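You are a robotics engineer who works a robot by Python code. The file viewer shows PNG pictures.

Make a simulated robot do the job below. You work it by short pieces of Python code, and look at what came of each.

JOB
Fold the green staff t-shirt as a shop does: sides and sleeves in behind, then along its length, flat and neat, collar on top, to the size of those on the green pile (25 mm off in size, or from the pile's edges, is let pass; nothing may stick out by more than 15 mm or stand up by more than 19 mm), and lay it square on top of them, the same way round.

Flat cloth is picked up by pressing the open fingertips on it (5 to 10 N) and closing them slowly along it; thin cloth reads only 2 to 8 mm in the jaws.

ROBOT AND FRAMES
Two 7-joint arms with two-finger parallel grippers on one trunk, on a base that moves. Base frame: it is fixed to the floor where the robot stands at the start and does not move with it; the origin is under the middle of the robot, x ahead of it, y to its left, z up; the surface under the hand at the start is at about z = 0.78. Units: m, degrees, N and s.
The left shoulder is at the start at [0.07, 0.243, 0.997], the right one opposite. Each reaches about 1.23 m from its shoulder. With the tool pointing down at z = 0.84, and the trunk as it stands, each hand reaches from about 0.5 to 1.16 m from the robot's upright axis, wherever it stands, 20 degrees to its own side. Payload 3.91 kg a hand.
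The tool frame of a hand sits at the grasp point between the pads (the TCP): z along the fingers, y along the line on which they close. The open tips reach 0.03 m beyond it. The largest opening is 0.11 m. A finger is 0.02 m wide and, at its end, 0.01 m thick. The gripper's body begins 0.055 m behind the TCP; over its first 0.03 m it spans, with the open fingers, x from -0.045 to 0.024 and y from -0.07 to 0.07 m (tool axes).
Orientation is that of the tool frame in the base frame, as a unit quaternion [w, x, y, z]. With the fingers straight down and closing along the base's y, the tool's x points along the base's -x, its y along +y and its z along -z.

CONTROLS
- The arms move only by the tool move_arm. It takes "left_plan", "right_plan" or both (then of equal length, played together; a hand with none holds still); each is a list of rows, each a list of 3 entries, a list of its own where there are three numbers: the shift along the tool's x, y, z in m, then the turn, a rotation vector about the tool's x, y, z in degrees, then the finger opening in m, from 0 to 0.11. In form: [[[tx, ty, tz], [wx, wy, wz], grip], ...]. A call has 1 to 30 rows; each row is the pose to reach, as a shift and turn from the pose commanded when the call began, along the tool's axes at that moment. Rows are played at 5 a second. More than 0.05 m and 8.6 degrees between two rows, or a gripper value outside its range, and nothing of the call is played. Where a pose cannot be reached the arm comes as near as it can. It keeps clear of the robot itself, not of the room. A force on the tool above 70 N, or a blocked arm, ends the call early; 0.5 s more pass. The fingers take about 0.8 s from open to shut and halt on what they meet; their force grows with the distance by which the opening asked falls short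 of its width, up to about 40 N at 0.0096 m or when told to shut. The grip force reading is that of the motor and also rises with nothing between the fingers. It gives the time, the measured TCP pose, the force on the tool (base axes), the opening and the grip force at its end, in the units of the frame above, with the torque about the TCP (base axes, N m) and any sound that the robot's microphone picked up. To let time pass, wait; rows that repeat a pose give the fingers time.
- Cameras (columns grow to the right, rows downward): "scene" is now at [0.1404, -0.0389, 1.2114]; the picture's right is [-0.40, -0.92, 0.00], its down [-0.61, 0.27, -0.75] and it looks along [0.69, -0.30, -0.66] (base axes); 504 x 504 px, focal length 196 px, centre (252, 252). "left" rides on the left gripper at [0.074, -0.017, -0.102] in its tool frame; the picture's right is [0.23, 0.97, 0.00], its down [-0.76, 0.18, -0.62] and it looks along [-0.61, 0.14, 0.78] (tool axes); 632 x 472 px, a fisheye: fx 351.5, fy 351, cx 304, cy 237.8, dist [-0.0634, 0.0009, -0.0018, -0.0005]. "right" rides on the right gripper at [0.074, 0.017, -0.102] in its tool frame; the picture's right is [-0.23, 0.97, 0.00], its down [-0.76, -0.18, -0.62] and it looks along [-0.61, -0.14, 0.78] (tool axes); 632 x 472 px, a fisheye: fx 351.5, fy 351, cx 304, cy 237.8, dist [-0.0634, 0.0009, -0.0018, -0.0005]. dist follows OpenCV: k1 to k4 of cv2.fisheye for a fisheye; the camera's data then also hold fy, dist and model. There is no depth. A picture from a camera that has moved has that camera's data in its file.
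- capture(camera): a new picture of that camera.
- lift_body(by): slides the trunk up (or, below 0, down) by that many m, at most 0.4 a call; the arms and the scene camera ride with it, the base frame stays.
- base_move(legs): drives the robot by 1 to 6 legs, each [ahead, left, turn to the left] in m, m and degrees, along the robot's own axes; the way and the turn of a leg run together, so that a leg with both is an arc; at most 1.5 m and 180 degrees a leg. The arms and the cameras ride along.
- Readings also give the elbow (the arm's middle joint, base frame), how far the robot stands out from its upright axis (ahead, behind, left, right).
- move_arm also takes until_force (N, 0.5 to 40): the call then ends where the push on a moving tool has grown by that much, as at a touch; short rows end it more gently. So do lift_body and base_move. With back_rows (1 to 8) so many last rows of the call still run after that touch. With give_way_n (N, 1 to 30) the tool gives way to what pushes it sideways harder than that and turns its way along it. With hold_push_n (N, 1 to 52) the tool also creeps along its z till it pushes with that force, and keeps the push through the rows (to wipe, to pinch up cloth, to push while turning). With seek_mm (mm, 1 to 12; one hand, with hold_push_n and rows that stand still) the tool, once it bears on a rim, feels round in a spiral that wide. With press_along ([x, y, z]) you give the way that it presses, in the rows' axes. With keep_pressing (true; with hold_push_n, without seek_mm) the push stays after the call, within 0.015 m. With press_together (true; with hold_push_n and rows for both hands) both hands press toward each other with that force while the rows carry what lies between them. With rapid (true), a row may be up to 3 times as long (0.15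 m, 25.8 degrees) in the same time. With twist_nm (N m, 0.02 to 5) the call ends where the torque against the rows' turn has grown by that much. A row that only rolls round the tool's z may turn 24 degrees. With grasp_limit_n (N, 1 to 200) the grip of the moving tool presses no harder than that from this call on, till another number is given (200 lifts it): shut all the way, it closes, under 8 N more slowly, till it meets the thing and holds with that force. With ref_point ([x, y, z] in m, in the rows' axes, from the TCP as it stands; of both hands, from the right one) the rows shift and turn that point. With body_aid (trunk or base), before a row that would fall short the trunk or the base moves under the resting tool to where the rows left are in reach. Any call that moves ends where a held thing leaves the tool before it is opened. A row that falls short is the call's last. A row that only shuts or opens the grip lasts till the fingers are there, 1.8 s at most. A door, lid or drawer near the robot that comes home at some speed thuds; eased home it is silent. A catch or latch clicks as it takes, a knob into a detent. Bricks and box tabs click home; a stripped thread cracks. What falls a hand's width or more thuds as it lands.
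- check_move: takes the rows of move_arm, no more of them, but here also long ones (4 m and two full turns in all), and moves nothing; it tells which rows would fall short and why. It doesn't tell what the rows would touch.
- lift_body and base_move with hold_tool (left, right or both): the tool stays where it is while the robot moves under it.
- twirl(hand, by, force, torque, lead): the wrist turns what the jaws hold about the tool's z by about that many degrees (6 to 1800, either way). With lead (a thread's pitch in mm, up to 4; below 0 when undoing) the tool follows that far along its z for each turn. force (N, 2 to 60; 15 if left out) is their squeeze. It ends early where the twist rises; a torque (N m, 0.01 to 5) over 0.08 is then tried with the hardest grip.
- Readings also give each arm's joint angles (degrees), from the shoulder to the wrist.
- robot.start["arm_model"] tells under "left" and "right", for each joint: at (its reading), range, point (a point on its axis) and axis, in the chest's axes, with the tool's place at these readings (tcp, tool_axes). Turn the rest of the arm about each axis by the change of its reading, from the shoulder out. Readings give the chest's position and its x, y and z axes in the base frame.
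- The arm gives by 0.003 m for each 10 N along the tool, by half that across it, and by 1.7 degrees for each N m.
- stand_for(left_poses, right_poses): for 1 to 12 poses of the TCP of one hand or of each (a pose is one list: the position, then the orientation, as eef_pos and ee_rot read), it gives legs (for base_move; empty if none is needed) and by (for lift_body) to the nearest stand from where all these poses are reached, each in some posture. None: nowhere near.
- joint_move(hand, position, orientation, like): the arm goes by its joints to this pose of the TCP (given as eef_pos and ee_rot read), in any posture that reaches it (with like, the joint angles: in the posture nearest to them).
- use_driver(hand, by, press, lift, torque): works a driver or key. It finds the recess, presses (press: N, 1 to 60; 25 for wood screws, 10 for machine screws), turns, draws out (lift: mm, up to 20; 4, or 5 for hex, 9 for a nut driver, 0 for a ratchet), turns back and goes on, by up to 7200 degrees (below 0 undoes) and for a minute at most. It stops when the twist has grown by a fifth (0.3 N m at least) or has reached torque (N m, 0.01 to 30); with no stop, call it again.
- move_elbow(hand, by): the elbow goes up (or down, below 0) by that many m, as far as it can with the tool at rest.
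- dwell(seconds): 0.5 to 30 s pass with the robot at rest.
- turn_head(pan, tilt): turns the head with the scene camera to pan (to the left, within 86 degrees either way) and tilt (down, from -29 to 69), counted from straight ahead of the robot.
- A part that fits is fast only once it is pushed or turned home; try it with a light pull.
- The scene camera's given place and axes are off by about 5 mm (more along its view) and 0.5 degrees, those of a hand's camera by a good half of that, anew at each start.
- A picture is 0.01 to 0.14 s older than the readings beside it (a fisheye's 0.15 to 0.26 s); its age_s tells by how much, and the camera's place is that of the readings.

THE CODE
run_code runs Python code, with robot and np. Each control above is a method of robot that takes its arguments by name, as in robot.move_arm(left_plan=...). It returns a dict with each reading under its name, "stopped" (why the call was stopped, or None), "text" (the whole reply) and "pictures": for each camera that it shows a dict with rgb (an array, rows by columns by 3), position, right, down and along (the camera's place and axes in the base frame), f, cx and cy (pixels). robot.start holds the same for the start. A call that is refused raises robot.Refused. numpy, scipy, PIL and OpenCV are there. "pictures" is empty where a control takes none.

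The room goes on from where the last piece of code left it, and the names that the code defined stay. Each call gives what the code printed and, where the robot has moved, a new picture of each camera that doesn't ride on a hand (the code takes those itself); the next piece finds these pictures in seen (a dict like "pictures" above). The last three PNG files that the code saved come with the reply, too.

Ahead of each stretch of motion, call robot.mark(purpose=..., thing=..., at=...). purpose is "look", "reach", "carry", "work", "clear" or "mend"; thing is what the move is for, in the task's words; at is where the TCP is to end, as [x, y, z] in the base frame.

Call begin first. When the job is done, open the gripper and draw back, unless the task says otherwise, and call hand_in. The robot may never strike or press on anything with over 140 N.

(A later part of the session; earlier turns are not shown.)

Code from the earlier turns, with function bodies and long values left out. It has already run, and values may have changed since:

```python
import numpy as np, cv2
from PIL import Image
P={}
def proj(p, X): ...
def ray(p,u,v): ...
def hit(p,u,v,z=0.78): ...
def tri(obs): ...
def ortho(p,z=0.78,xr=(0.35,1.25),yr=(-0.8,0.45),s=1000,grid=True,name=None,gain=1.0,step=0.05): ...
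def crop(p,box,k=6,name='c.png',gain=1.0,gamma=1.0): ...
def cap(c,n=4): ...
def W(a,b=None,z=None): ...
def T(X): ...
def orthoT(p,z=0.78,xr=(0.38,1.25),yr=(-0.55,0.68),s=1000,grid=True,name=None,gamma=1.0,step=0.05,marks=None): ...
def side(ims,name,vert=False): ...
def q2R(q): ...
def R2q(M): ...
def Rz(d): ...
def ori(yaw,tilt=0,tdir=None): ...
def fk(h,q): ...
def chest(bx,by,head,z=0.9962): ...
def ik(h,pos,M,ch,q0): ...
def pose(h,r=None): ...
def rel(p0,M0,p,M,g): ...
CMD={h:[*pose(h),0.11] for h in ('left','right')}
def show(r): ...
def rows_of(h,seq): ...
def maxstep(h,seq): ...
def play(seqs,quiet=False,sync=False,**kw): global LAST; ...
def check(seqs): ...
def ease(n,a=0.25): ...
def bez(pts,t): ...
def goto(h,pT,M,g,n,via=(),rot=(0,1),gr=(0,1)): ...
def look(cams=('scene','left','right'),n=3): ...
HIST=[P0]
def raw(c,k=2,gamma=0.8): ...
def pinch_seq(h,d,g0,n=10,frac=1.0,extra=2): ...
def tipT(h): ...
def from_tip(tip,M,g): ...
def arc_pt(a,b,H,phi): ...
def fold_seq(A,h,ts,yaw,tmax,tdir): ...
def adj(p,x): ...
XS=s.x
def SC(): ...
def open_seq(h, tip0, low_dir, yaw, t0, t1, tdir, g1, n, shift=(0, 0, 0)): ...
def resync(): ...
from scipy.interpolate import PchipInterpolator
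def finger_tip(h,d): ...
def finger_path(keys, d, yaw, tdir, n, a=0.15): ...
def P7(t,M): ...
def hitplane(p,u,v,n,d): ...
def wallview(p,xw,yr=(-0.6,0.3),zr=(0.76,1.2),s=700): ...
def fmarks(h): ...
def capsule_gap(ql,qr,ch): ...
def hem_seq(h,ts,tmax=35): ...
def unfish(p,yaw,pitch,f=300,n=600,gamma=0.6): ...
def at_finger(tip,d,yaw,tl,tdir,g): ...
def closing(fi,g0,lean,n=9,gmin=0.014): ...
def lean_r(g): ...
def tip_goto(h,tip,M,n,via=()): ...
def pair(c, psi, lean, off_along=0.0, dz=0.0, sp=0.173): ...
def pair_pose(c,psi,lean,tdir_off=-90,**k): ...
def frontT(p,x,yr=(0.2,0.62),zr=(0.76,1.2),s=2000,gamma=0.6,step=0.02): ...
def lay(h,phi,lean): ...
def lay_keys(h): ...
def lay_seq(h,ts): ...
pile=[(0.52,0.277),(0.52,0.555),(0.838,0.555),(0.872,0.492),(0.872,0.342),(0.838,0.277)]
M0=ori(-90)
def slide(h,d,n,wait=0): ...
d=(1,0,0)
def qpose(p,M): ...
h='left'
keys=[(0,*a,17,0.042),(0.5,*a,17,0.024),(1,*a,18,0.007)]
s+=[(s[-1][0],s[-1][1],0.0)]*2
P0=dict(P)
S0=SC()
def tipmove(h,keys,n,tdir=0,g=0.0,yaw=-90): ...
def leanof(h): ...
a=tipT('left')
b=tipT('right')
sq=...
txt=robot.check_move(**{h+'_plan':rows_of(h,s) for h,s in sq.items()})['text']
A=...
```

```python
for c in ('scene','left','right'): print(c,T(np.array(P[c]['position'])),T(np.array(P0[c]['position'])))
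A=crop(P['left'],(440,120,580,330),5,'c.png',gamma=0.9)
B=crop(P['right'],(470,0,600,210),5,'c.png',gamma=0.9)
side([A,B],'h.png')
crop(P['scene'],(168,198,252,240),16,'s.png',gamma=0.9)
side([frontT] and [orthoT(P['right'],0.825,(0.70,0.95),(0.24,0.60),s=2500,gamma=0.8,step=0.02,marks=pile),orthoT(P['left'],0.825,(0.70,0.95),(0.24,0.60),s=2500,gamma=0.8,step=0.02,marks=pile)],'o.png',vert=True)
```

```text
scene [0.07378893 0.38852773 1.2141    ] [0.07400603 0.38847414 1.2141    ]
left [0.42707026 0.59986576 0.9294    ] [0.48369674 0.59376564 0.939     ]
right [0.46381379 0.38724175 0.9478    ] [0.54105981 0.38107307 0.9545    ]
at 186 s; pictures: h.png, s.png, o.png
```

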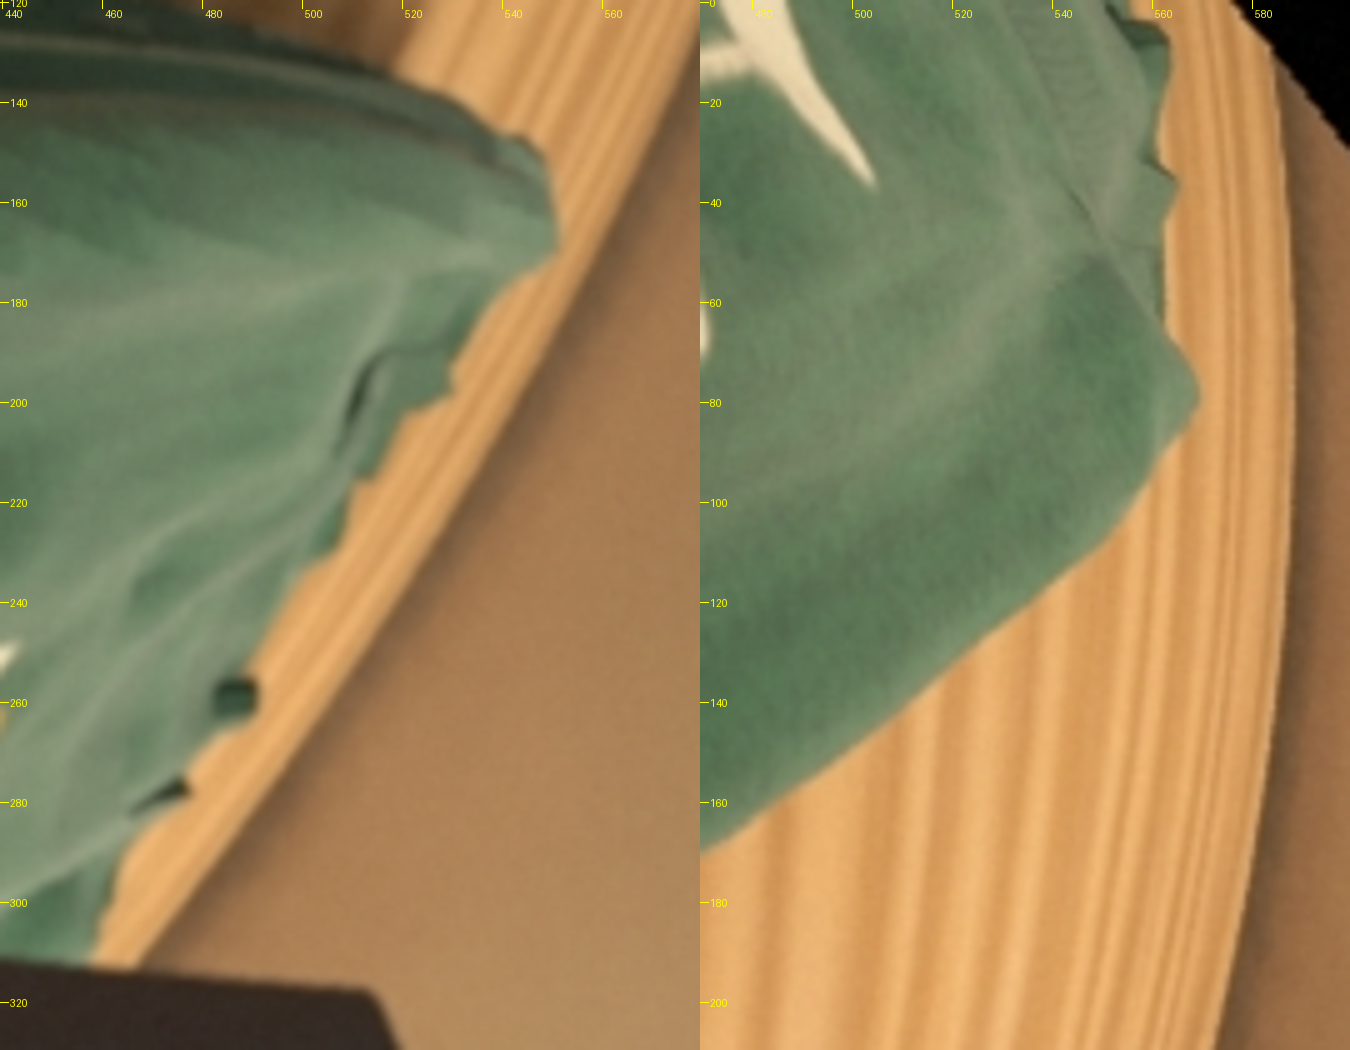

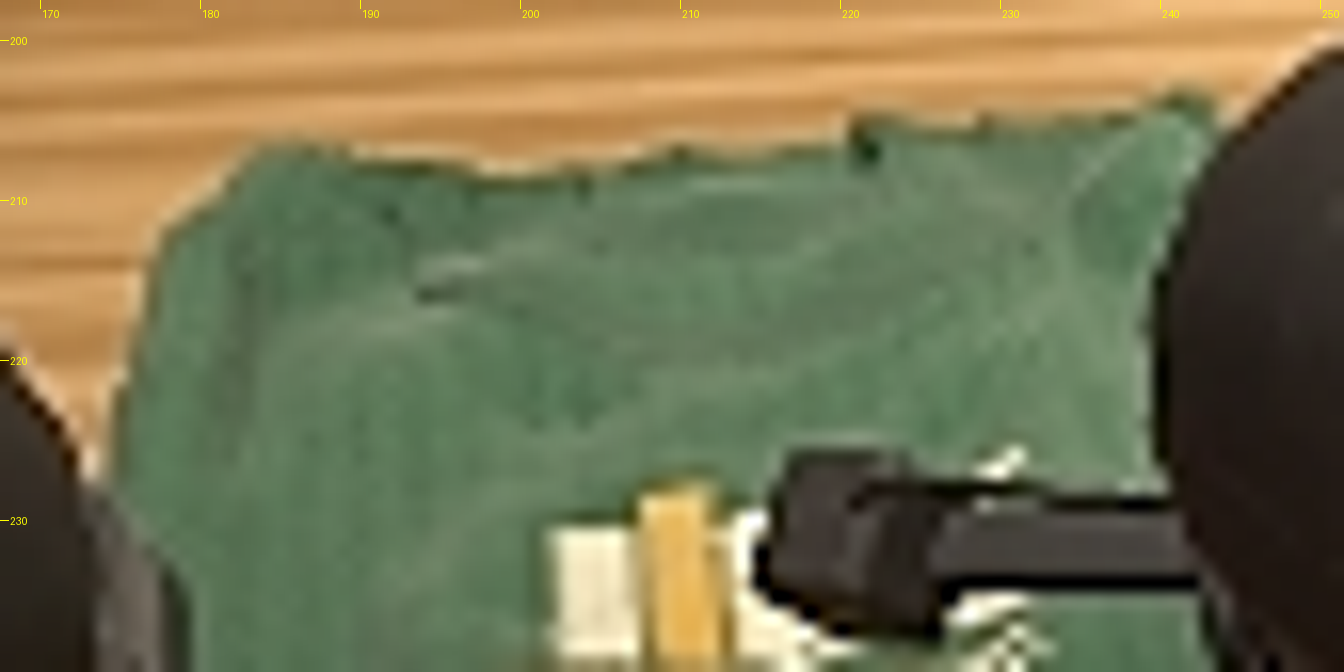

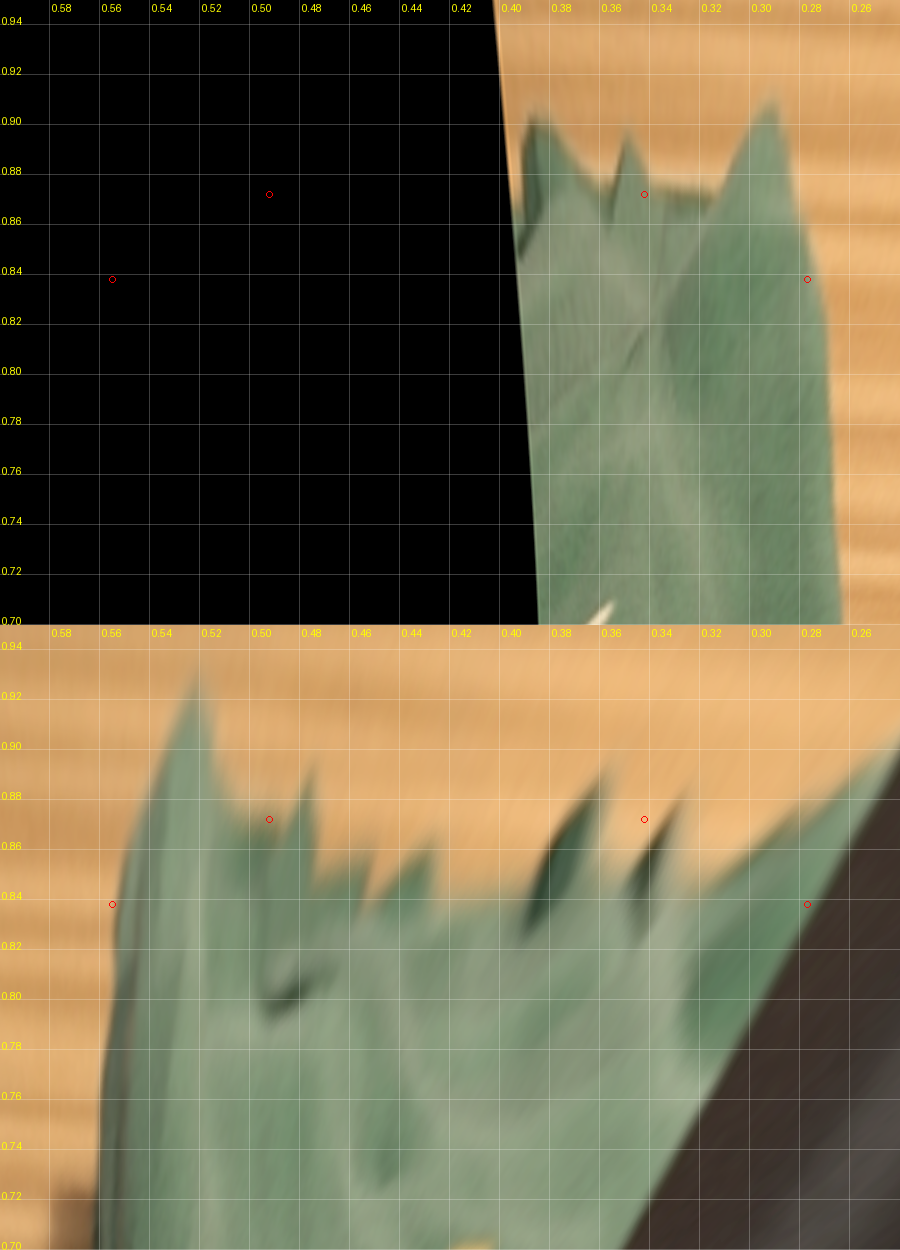

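```python
S=SC(); Lc=P['left']; Rc=P['right']
for nm,obs in [('L shoulder peak',[(Lc,551,168),(S,185,206.6)]),('R shoulder peak',[(Rc,569,78),(S,242,203.3)]),('curl',[(Lc,490,258),(Rc,563,7),(S,222,204.8)]),('curl LR',[(Lc,490,258),(Rc,563,7)]),
               ('R collar tip',[(Lc,477,277),(Rc,565,36)]),('L collar dark',[(Lc,511,198),(S,194.5,215.7)]),('flap L',[(Lc,507,229),(S,210,206.8)])]:
    X,e=tri(obs); print(nm,np.round(T(X),4),np.round(e,4))
for z in (0.818,0.822,0.826):
    print(z,'R hem',[np.round(T(hit(Rc,562,v,z))[:2],3) for v in (48,55,63)],'scene',[np.round(T(hit(S,u,v,z))[:2],3) for u,v in ((200,208.6),(215,207),(233,204.9))],'L',[np.round(T(hit(Lc,u,v,z))[:2],3) for u,v in ((532,190),(516,210),(494,244))])
```

```text
L shoulder peak [0.8432 0.536  0.8406] [0.0006 0.0006]
R shoulder peak [0.8293 0.3055 0.8441] [0.0039 0.0039]
curl [0.8455 0.3867 0.8349] [0.0048 0.0056 0.0015]
curl LR [0.844  0.3878 0.8356] [0.0051 0.0051]
R collar tip [0.841  0.3538 0.8353] [0.0044 0.0044]
L collar dark [0.7711 0.4946 0.8336] [0.0009 0.0009]
flap L [0.8438 0.4356 0.8295] [0.0007 0.0007]
0.818 R hem [array([0.898, 0.332]), array([0.896, 0.323]), array([0.894, 0.312])] scene [array([0.859, 0.48 ]), array([0.862, 0.416]), array([0.869, 0.337])] L [array([0.904, 0.483]), array([0.877, 0.452]), array([0.869, 0.395])]
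0.822 R hem [array([0.884, 0.334]), array([0.882, 0.325]), array([0.881, 0.315])] scene [array([0.851, 0.479]), array([0.855, 0.416]), array([0.861, 0.338])] L [array([0.887, 0.488]), array([0.861, 0.458]), array([0.853, 0.402])]
0.826 R hem [array([0.871, 0.335]), array([0.869, 0.327]), array([0.867, 0.317])] scene [array([0.843, 0.478]), array([0.847, 0.416]), array([0.853, 0.338])] L [array([0.87 , 0.492]), array([0.845, 0.463]), array([0.837, 0.409])]
at 186 s; pictures: none, as the robot has not moved
```

```python
P0=dict(P); S0=SC()
a=tipT('left'); b=tipT('right')
sq={'left':tipmove('left',[(0,*a,32),(1,a[0]-0.018,a[1],0.821,27)],5),
    'right':tipmove('right',[(0,*b,32),(1,b[0]-0.021,b[1],0.822,27)],5)}
check(sq)
txt=robot.check_move(**{h+'_plan':rows_of(h,s) for h,s in sq.items()})['text']
if 'short' not in txt:
    r=play(sq)
    look()
    side([raw('left',1.3,0.7),raw('right',1.3,0.7)],'h.png')
    side([orthoT(S0,0.825,(0.45,0.95),(0.22,0.62),s=1800,gamma=0.7,marks=pile),orthoT(SC(),0.825,(0.45,0.95),(0.22,0.62),s=1800,gamma=0.7,marks=pile)],'s.png')
    A=crop(P['left'],(440,120,590,330),5,'c.png',gamma=0.9)
    B=crop(P['right'],(470,0,610,210),5,'c.png',gamma=0.9)
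    side([A,B],'o.png')
```

```text
left max step [0.004 1.197] 5
right max step [0.005 1.197] 5
every row is in reach
t 187.9 stopped None
left T [0.4793 0.5252 0.8473] tip [0.4928 0.5253 0.8205] dcmd [ 0.3  0.  -0.4] ang 0.28 F [0.4 0.3 0.5] M [-0.05  0.07 -0.01] w 0.0022 gf 39.9 q [105.7, 47.2, -102.8, 142.3, 68.1, -83.6, 7.0]
right T [0.4843 0.3134 0.8489] tip [0.498  0.3135 0.8222] dcmd [0.4 0.4 0.2] ang 0.15 F [ 0.5  0.1 -0.2] M [-0.03 -0.06 -0.02] w 0.0037 gf 39.9 q [110.3, 42.2, -107.2, 140.8, -110.8, 80.6, 11.5]
at 188 s; pictures: scene, s.png, c.png, o.png
```

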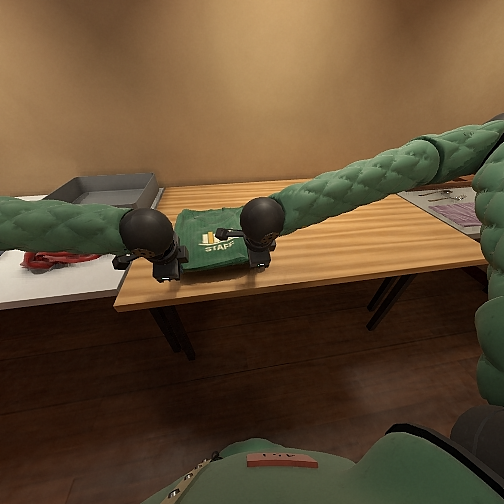

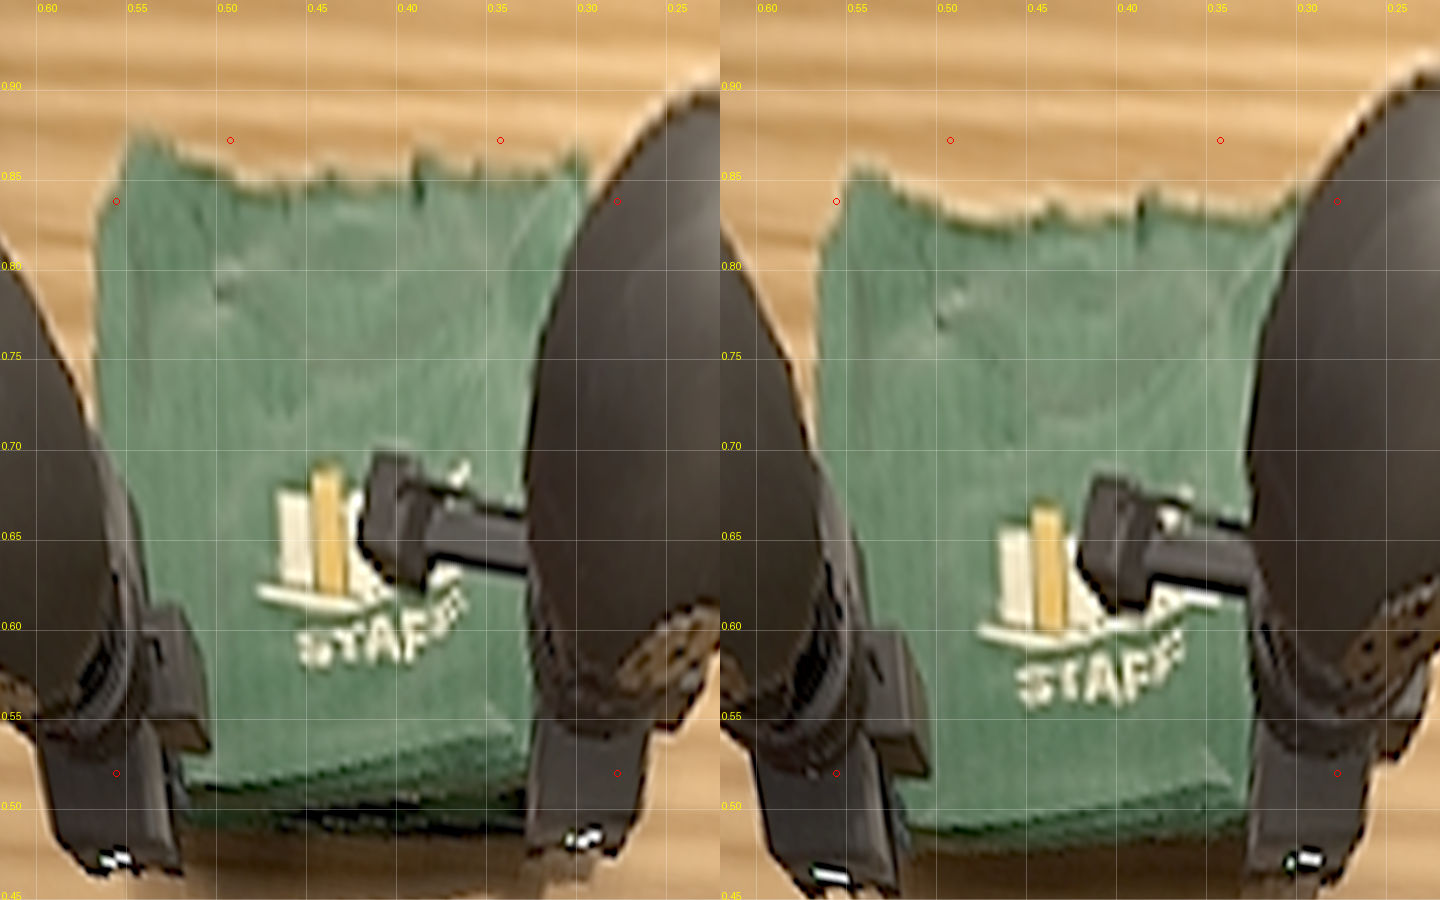

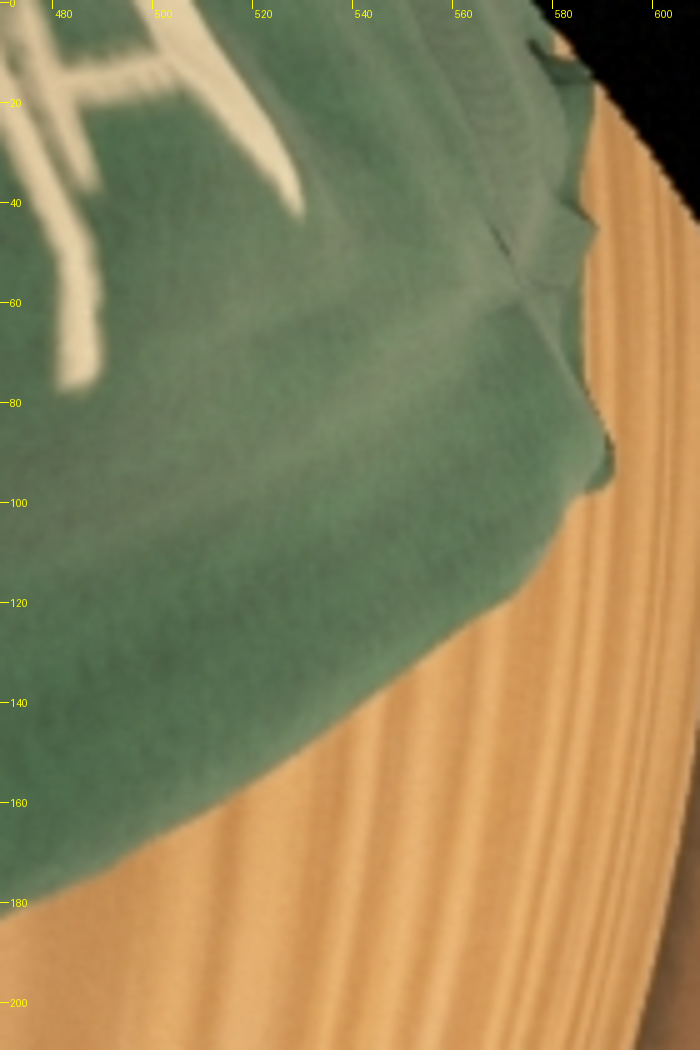

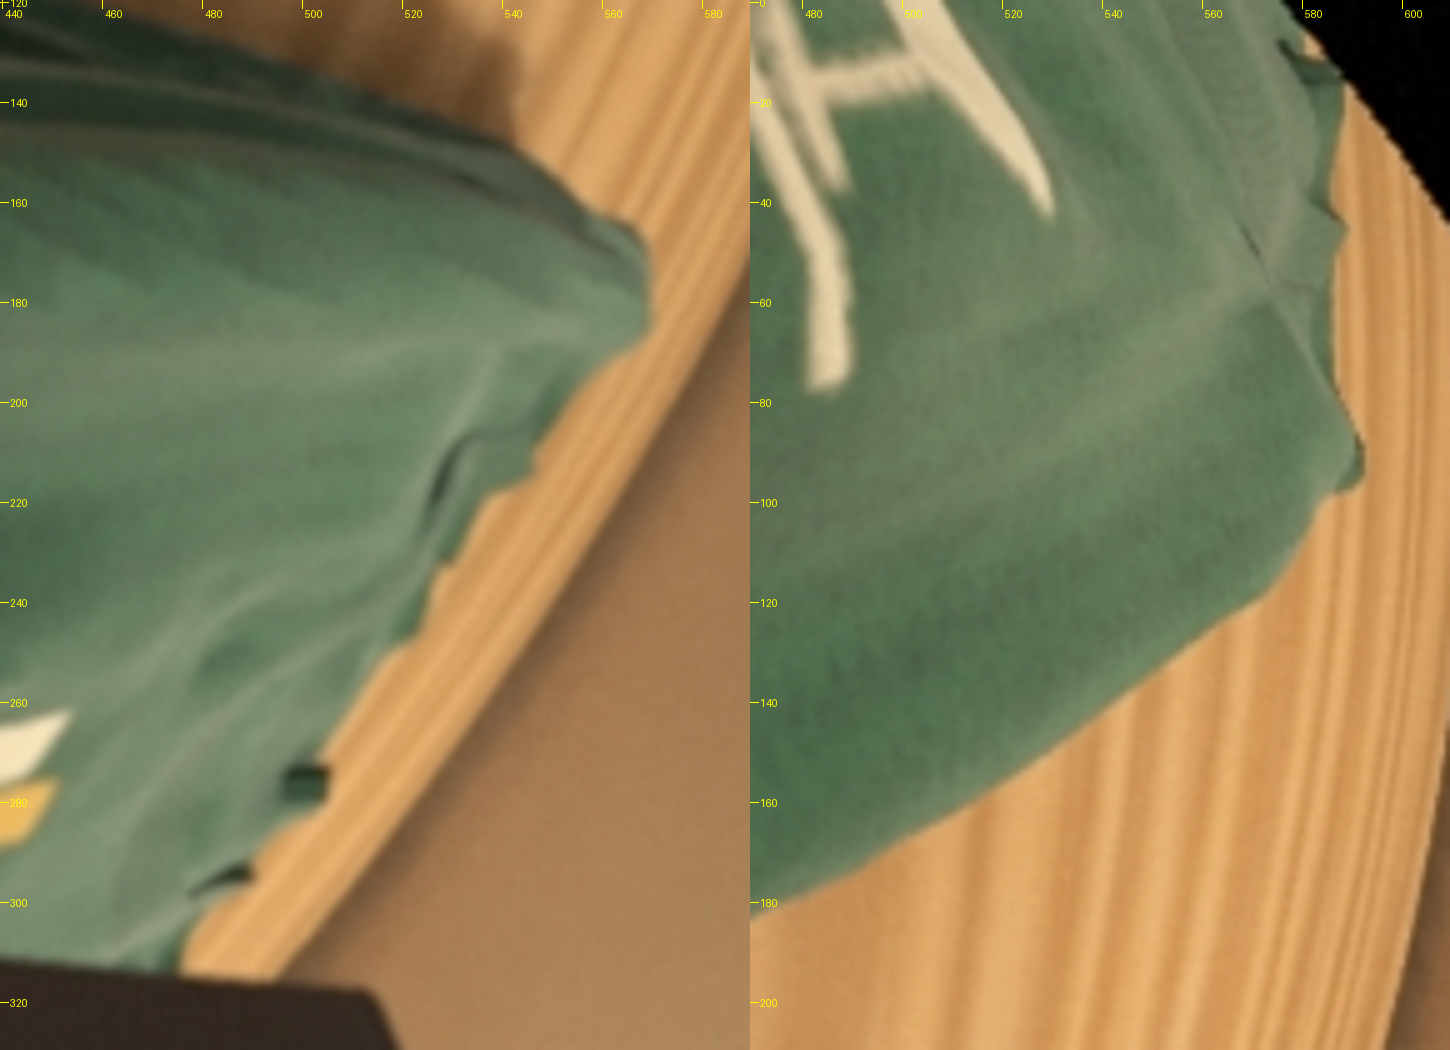

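```python
side([raw('left',1.3,0.6),raw('right',1.3,0.6)],'h.png')
ims=[orthoT(p,0.79,(0.47,0.90),(0.50,0.62),s=2200,gamma=0.5,step=0.02,marks=pile) for p in (HIST[-8]['left'],HIST[-3]['left'],HIST[-2]['left'],HIST[-1]['left'])]
side(ims,'o.png')
print(len(HIST))
# earlier pictures of the bare pile
for i,hh in enumerate(HIST):
    print(i,[ (c,np.round(T(np.array(p['position'])),2).tolist()) for c,p in hh.items()])
```

```text
50
0 [('scene', [0.15, -0.01, 1.21]), ('left', [0.69, 0.17, 1.16]), ('right', [0.69, -0.41, 1.18])]
1 [('scene', [0.14, -0.01, 1.21]), ('left', [0.48, 0.13, 0.98]), ('right', [0.62, -0.36, 0.98])]
2 [('scene', [0.14, -0.01, 1.21]), ('left', [0.48, 0.13, 0.92]), ('right', [0.62, -0.37, 0.91])]
3 [('scene', [0.14, -0.01, 1.21]), ('left', [0.5, 0.13, 0.92]), ('right', [0.64, -0.37, 0.91])]
4 [('scene', [0.15, -0.01, 1.21]), ('left', [0.74, 0.13, 1.06]), ('right', [0.75, -0.37, 0.95])]
5 [('scene', [0.15, -0.01, 1.21]), ('left', [0.91, 0.13, 0.91]), ('right', [0.83, -0.37, 0.88])]
6 [('scene', [0.15, -0.01, 1.21]), ('left', [0.86, 0.13, 0.93]), ('right', [0.78, -0.37, 0.92])]
7 [('scene', [0.15, -0.01, 1.21]), ('left', [0.93, 0.14, 0.95]), ('right', [0.84, -0.37, 0.95])]
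8 [('scene', [0.22, -0.11, 1.21]), ('left', [0.93, 0.15, 0.95]), ('right', [0.85, -0.36, 0.95])]
9 [('scene', [0.22, -0.11, 1.21]), ('left', [1.13, 0.1, 0.92]), ('right', [1.06, -0.37, 0.92])]
10 [('scene', [0.22, -0.11, 1.21]), ('left', [1.1, 0.11, 0.92]), ('right', [1.03, -0.37, 0.91])]
11 [('scene', [0.22, -0.11, 1.21]), ('left', [0.76, 0.11, 0.89]), ('right', [0.84, -0.37, 0.91])]
12 [('scene', [0.22, -0.11, 1.21]), ('left', [0.82, 0.11, 0.93]), ('right', [0.89, -0.37, 0.93])]
13 [('scene', [0.22, -0.11, 1.21]), ('left', [0.74, 0.14, 0.97]), ('right', [0.84, -0.37, 0.96])]
14 [('scene', [0.22, -0.12, 1.21]), ('left', [1.0, -0.41, 0.95]), ('right', [0.79, -0.44, 0.95])]
15 [('scene', [0.22, -0.12, 1.21]), ('left', [0.99, -0.38, 0.92]), ('right', [0.78, -0.42, 0.92])]
16 [('scene', [0.22, -0.11, 1.21]), ('left', [1.01, -0.04, 1.17]), ('right', [0.8, -0.07, 1.18])]
17 [('scene', [0.22, -0.11, 1.21]), ('left', [1.02, 0.24, 0.91]), ('right', [0.81, 0.22, 0.93])]
18 [('scene', [0.22, -0.11, 1.21]), ('left', [1.02, 0.19, 0.94]), ('right', [0.81, 0.17, 0.95])]
19 [('scene', [0.22, -0.11, 1.21]), ('left', [1.01, 0.24, 0.97]), ('right', [0.81, 0.21, 0.96])]
20 [('scene', [0.22, 0.39, 1.21]), ('left', [1.01, 0.26, 0.97]), ('right', [0.81, 0.23, 0.96])]
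21 [('scene', [0.22, 0.38, 1.21]), ('left', [1.03, 0.21, 0.96]), ('right', [0.85, 0.18, 0.95])]
22 [('scene', [0.22, 0.38, 1.21]), ('left', [1.03, 0.21, 0.96]), ('right', [0.85, 0.18, 0.95])]
23 [('scene', [0.22, 0.38, 1.21]), ('left', [1.01, 0.18, 0.93]), ('right', [0.81, 0.14, 0.93])]
24 [('scene', [0.22, 0.38, 1.21]), ('left', [1.01, 0.18, 0.96]), ('right', [0.81, 0.14, 0.95])]
25 [('scene', [0.22, 0.39, 1.21]), ('left', [0.98, 0.23, 0.92]), ('right', [0.81, 0.14, 0.95])]
26 [('scene', [0.22, 0.38, 1.21]), ('left', [0.98, 0.21, 0.92]), ('right', [0.81, 0.14, 0.95])]
27 [('scene', [0.22, 0.39, 1.21]), ('left', [0.98, 0.2, 0.91]), ('right', [0.81, 0.13, 0.92])]
28 [('scene', [0.22, 0.38, 1.21]), ('left', [0.98, 0.2, 0.91]), ('right', [0.81, 0.11, 0.92])]
29 [('scene', [0.22, 0.39, 1.21]), ('left', [0.98, 0.2, 0.91]), ('right', [0.81, 0.16, 0.92])]
30 [('scene', [0.22, 0.38, 1.21]), ('left', [0.98, 0.17, 1.02]), ('right', [0.81, 0.13, 1.03])]
31 [('scene', [0.22, 0.39, 1.21]), ('left', [0.51, 0.56, 1.25]), ('right', [0.54, 0.39, 1.25])]
32 [('scene', [0.22, 0.39, 1.21]), ('left', [0.76, 0.56, 1.11]), ('right', [0.78, 0.39, 1.08])]
33 [('scene', [0.22, 0.39, 1.21]), ('left', [0.88, 0.57, 0.94]), ('right', [0.88, 0.39, 0.91])]
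34 [('scene', [0.22, 0.39, 1.21]), ('left', [0.88, 0.57, 0.94]), ('right', [0.88, 0.39, 0.91])]
35 [('scene', [0.22, 0.39, 1.21]), ('left', [0.82, 0.57, 0.97]), ('right', [0.83, 0.39, 0.95])]
36 [('scene', [0.22, 0.39, 1.21]), ('left', [0.9, 0.57, 1.0]), ('right', [0.92, 0.4, 1.01])]
37 [('scene', [0.22, 0.39, 1.21]), ('left', [0.9, 0.57, 1.0]), ('right', [0.92, 0.4, 1.01])]
38 [('scene', [0.22, 0.39, 1.21]), ('left', [0.55, 0.59, 1.02]), ('right', [0.6, 0.38, 1.02])]
39 [('scene', [0.22, 0.39, 1.21]), ('left', [0.55, 0.59, 1.02]), ('right', [0.6, 0.38, 1.02])]
40 [('scene', [0.22, 0.39, 1.21]), ('left', [0.55, 0.59, 0.96]), ('right', [0.6, 0.38, 0.97])]
41 [('scene', [0.22, 0.39, 1.21]), ('left', [0.54, 0.6, 0.96]), ('right', [0.59, 0.38, 0.96])]
42 [('scene', [0.22, 0.39, 1.21]), ('left', [0.51, 0.6, 0.97]), ('right', [0.55, 0.38, 0.98])]
43 [('scene', [0.07, 0.39, 1.21]), ('left', [0.51, 0.6, 0.97]), ('right', [0.55, 0.38, 0.98])]
44 [('scene', [0.07, 0.39, 1.21]), ('left', [0.47, 0.59, 0.94]), ('right', [0.52, 0.38, 0.95])]
45 [('scene', [0.07, 0.39, 1.21]), ('left', [0.48, 0.6, 0.94]), ('right', [0.54, 0.38, 0.95])]
46 [('scene', [0.07, 0.39, 1.21]), ('left', [0.47, 0.59, 0.93]), ('right', [0.54, 0.38, 0.95])]
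47 [('scene', [0.07, 0.39, 1.21]), ('left', [0.48, 0.59, 0.94]), ('right', [0.54, 0.38, 0.95])]
48 [('scene', [0.07, 0.39, 1.21]), ('left', [0.43, 0.6, 0.93]), ('right', [0.46, 0.39, 0.95])]
49 [('scene', [0.07, 0.39, 1.21]), ('left', [0.42, 0.6, 0.93]), ('right', [0.45, 0.39, 0.95])]
at 188 s; pictures: h.png, o.png
```

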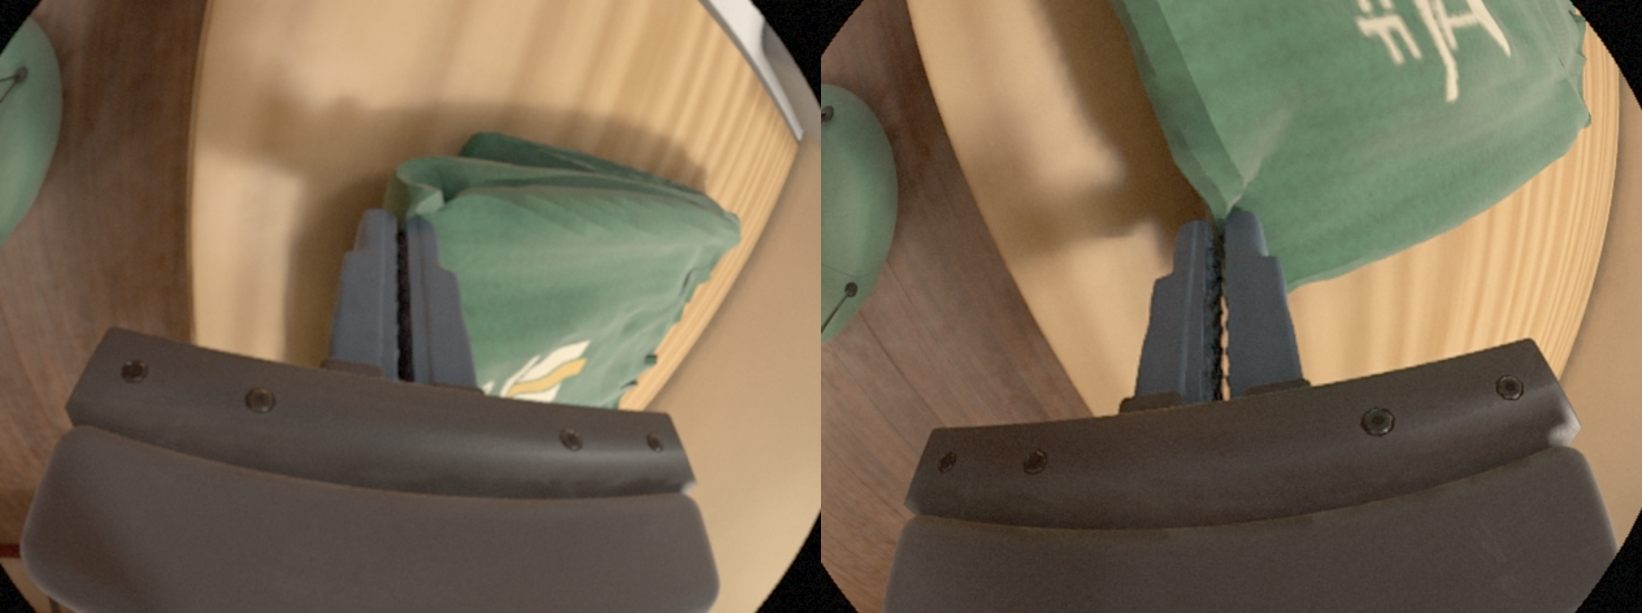

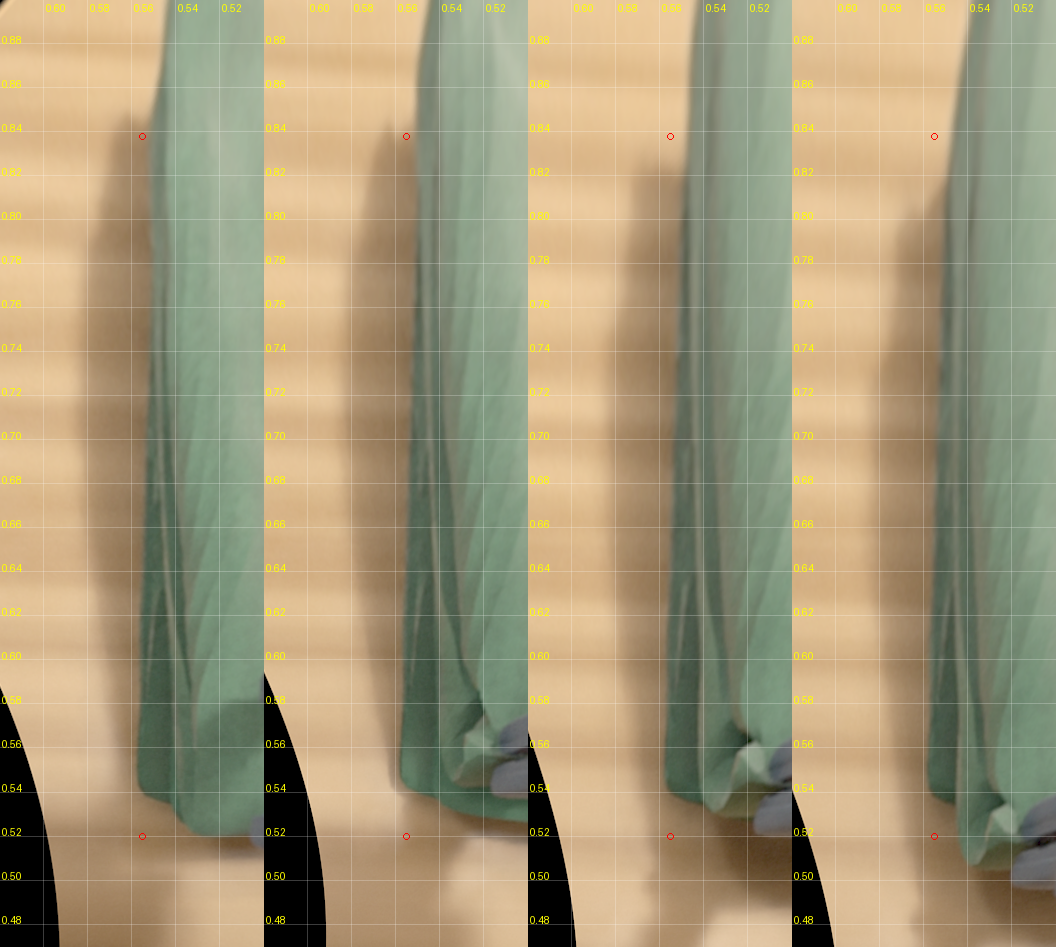

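```python
ims=[orthoT(adj(HIST[22]['scene'],XS),0.805,(0.47,0.93),(0.23,0.61),s=1600,gamma=0.6,step=0.02,marks=pile),
     orthoT(HIST[30]['left'],0.805,(0.47,0.93),(0.23,0.61),s=1600,gamma=0.6,step=0.02,marks=pile),
     orthoT(adj(HIST[0]['scene'],XS),0.805,(0.47,0.93),(0.23,0.61),s=1600,gamma=0.6,step=0.02,marks=pile)]
side(ims,'o.png')
def rawp(p,k=1.3,gamma=0.6):
    a=(255*(p['rgb']/255.)**gamma).astype(np.uint8); I=Image.fromarray(a); return I.resize((int(I.width*k),int(I.height*k)),Image.BICUBIC)
side([rawp(HIST[36]['left']),rawp(HIST[36]['right'])],'h.png')
side([orthoT(HIST[36]['left'],0.825,(0.74,0.92),(0.25,0.59),s=3000,gamma=0.7,step=0.02,marks=pile),orthoT(HIST[36]['right'],0.825,(0.74,0.92),(0.25,0.59),s=3000,gamma=0.7,step=0.02,marks=pile)],'s.png',vert=True)
```

```text
at 188 s; pictures: o.png, h.png, s.png
```

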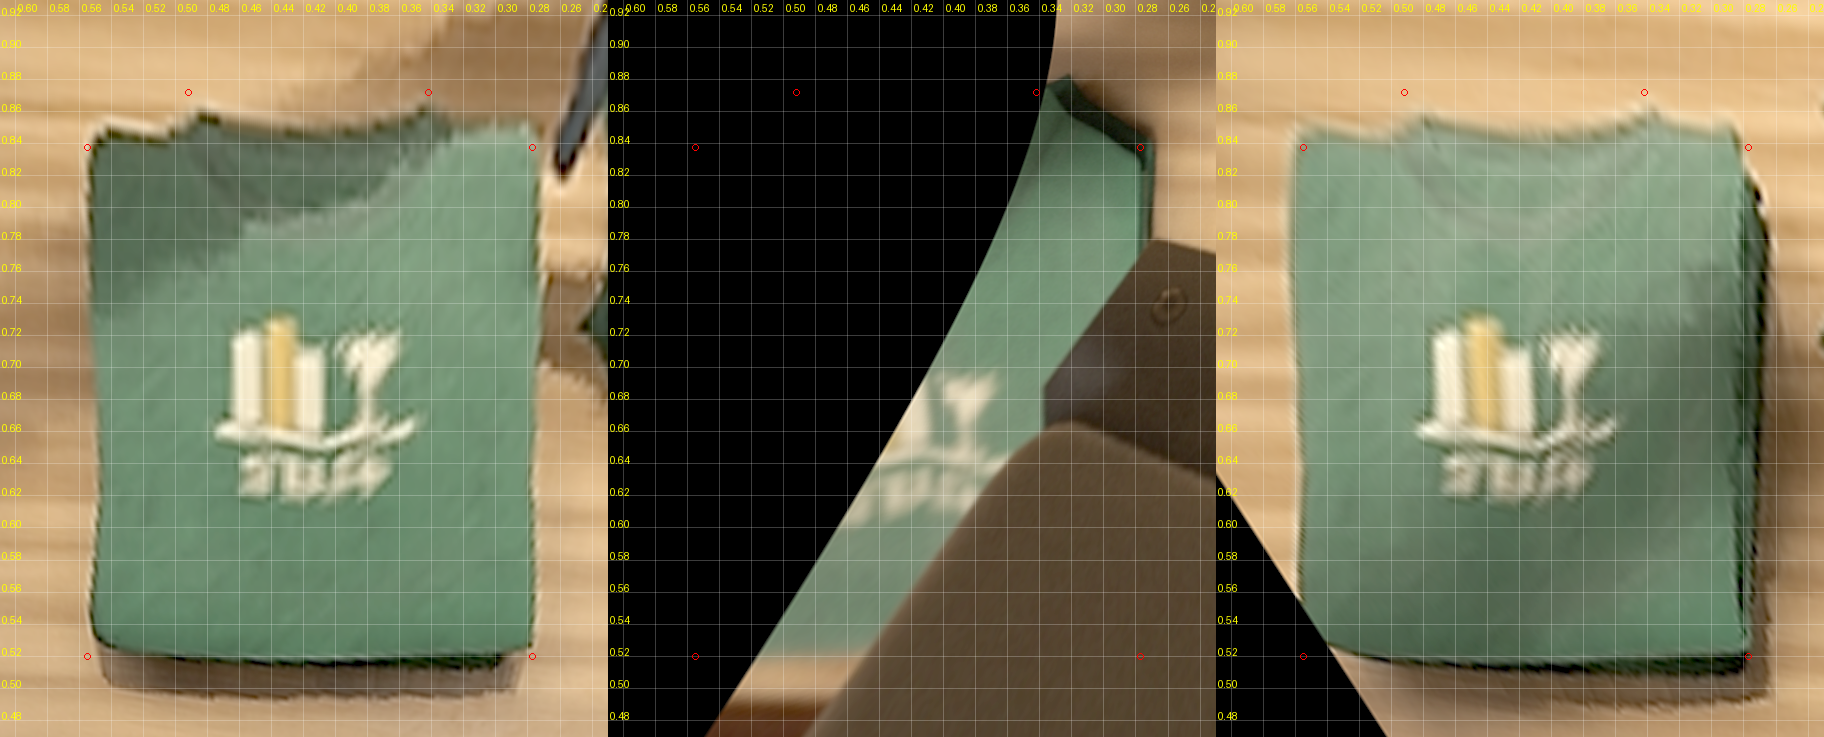

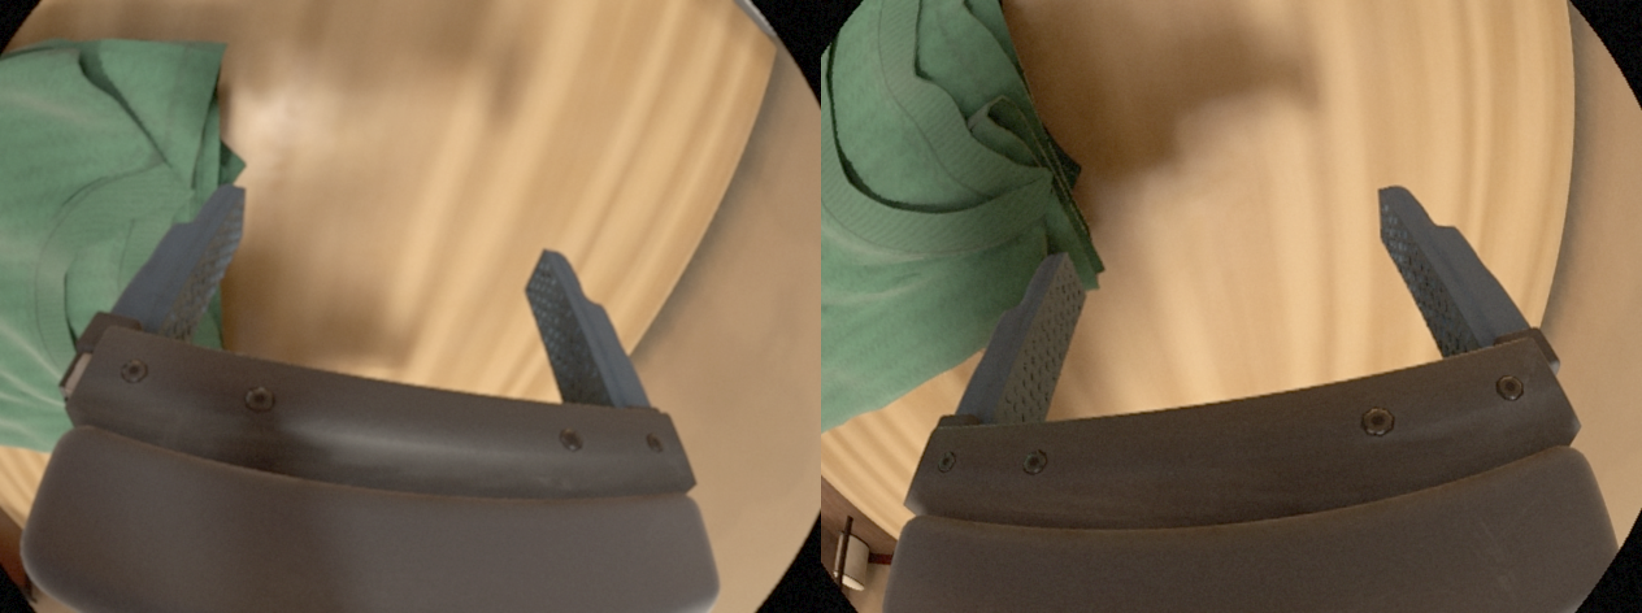

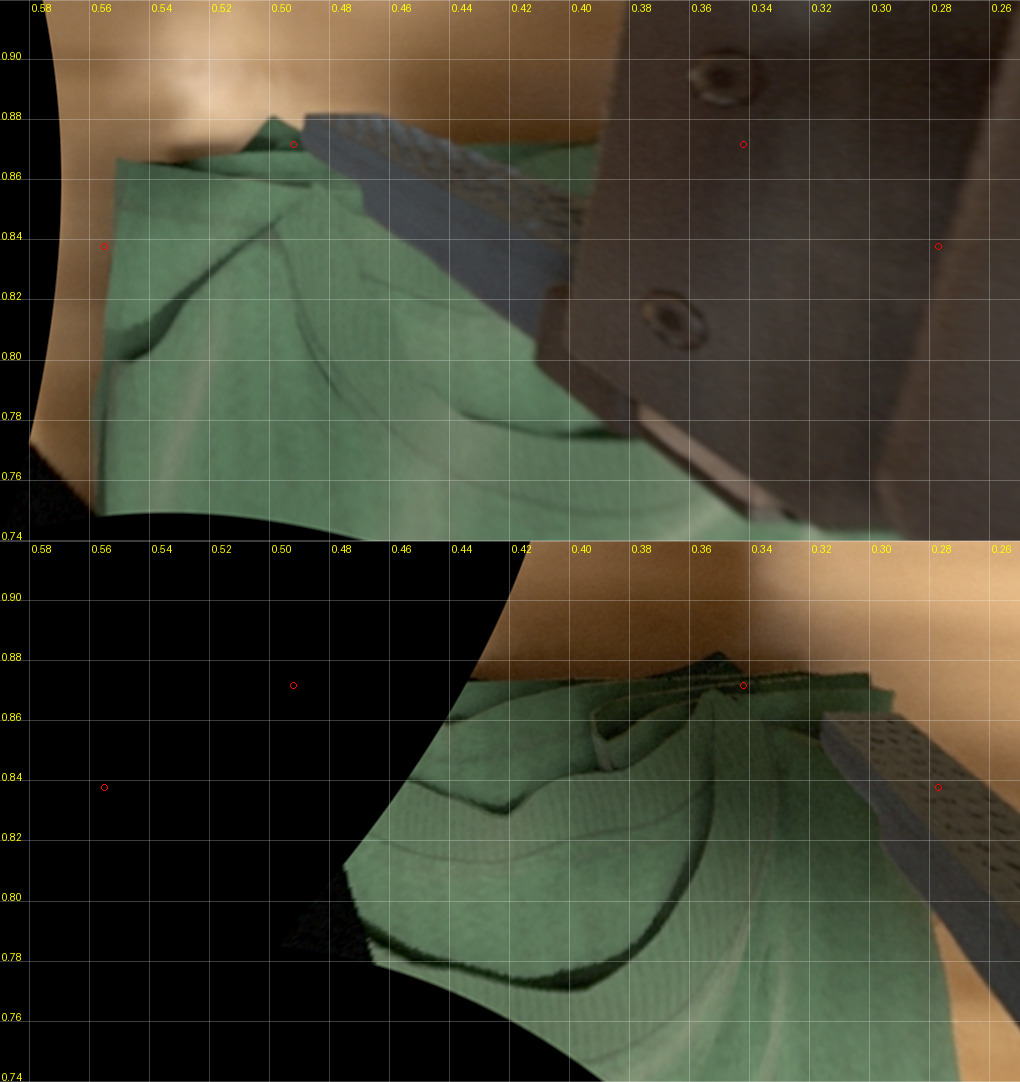

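```python
robot.mark(purpose='clear',thing='green staff t-shirt: let go of its fold',at=W(0.47,0.525,0.90).tolist())
sq={}
for h,w in (('left',0.003),('right',0.004)):
    CMD[h][2]=w
    a=finger_tip(h,d); print(a)
    keys=[(0,*a,27,w),(0.3,a[0],a[1],a[2],16,0.028),(0.62,a[0]-0.022,a[1],a[2]-0.001,2,0.036),(0.78,a[0]-0.028,a[1],a[2]+0.018,0,0.04),(1,a[0]-0.012,a[1],0.872,0,0.045)]
    sq[h]=finger_path(keys,d,-90,0,13)
check(sq)
txt=robot.check_move(**{h+'_plan':rows_of(h,s) for h,s in sq.items()})['text']
if 'short' not in txt:
    r=play(sq)
    look()
    side([raw('left',1.3,0.7),raw('right',1.3,0.7)],'h.png')
    robot.mark(purpose='mend',thing='green staff t-shirt: draw the collar half forward over the hem',at=W(0.785,0.525,0.915).tolist())
    sq={'left':goto('left',(0.785,0.525,0.915),M0,0.085,11,via=[(0.50,0.525,0.93)]),'right':goto('right',(0.795,0.312,0.915),M0,0.085,11,via=[(0.50,0.313,0.93)])}
    check(sq)
    r=play(sq)
    look()
    side([raw('left',1.3,0.7),raw('right',1.3,0.7)],'h2.png')
    side([orthoT(P['left'],0.825,(0.70,0.90),(0.25,0.59),s=3000,gamma=0.7,step=0.02,marks=pile),orthoT(P['right'],0.825,(0.70,0.90),(0.25,0.59),s=3000,gamma=0.7,step=0.02,marks=pile)],'o.png',vert=True)
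```

```text
[0.49390589 0.5251794  0.82168099]
[0.49937872 0.313      0.82290798]
left max step [0.014 4.448] 13
right max step [0.014 4.448] 13
every row is in reach
t 191.1 stopped None
left T [0.4595 0.525  0.9018] tip [0.4594 0.525  0.8718] dcmd [ 0.1 -0.2 -0.2] ang 0.26 F [-0.1  0.2  0. ] M [-0.02 -0.    0.02] w 0.0451 gf 0.1 q [108.7, 47.0, -97.0, 133.4, 103.6, -86.4, -5.2]
right T [0.4655 0.313  0.902 ] tip [0.4656 0.3129 0.872 ] dcmd [ 0.6 -0.   0. ] ang 0.25 F [-0.1  0.1  0.1] M [-0.03 -0.01  0.  ] w 0.0455 gf 0.0 q [112.1, 43.1, -100.7, 132.0, -75.6, 82.9, -3.3]
left max step [0.053 0.   ] 11
right max step [0.055 0.   ] 11
every row is in reach
Traceback (most recent call last):
  File "code80", line 17, in <module>
    r=play(sq)
  File "code7", line 16, in play
    r=robot.move_arm(**{h+'_plan':rows_of(h,s) for h,s in seqs.items()},**kw); LAST=r
Refused: row 9 steps farther than a row can; nothing moved
at 191 s; pictures: scene, h.png
```

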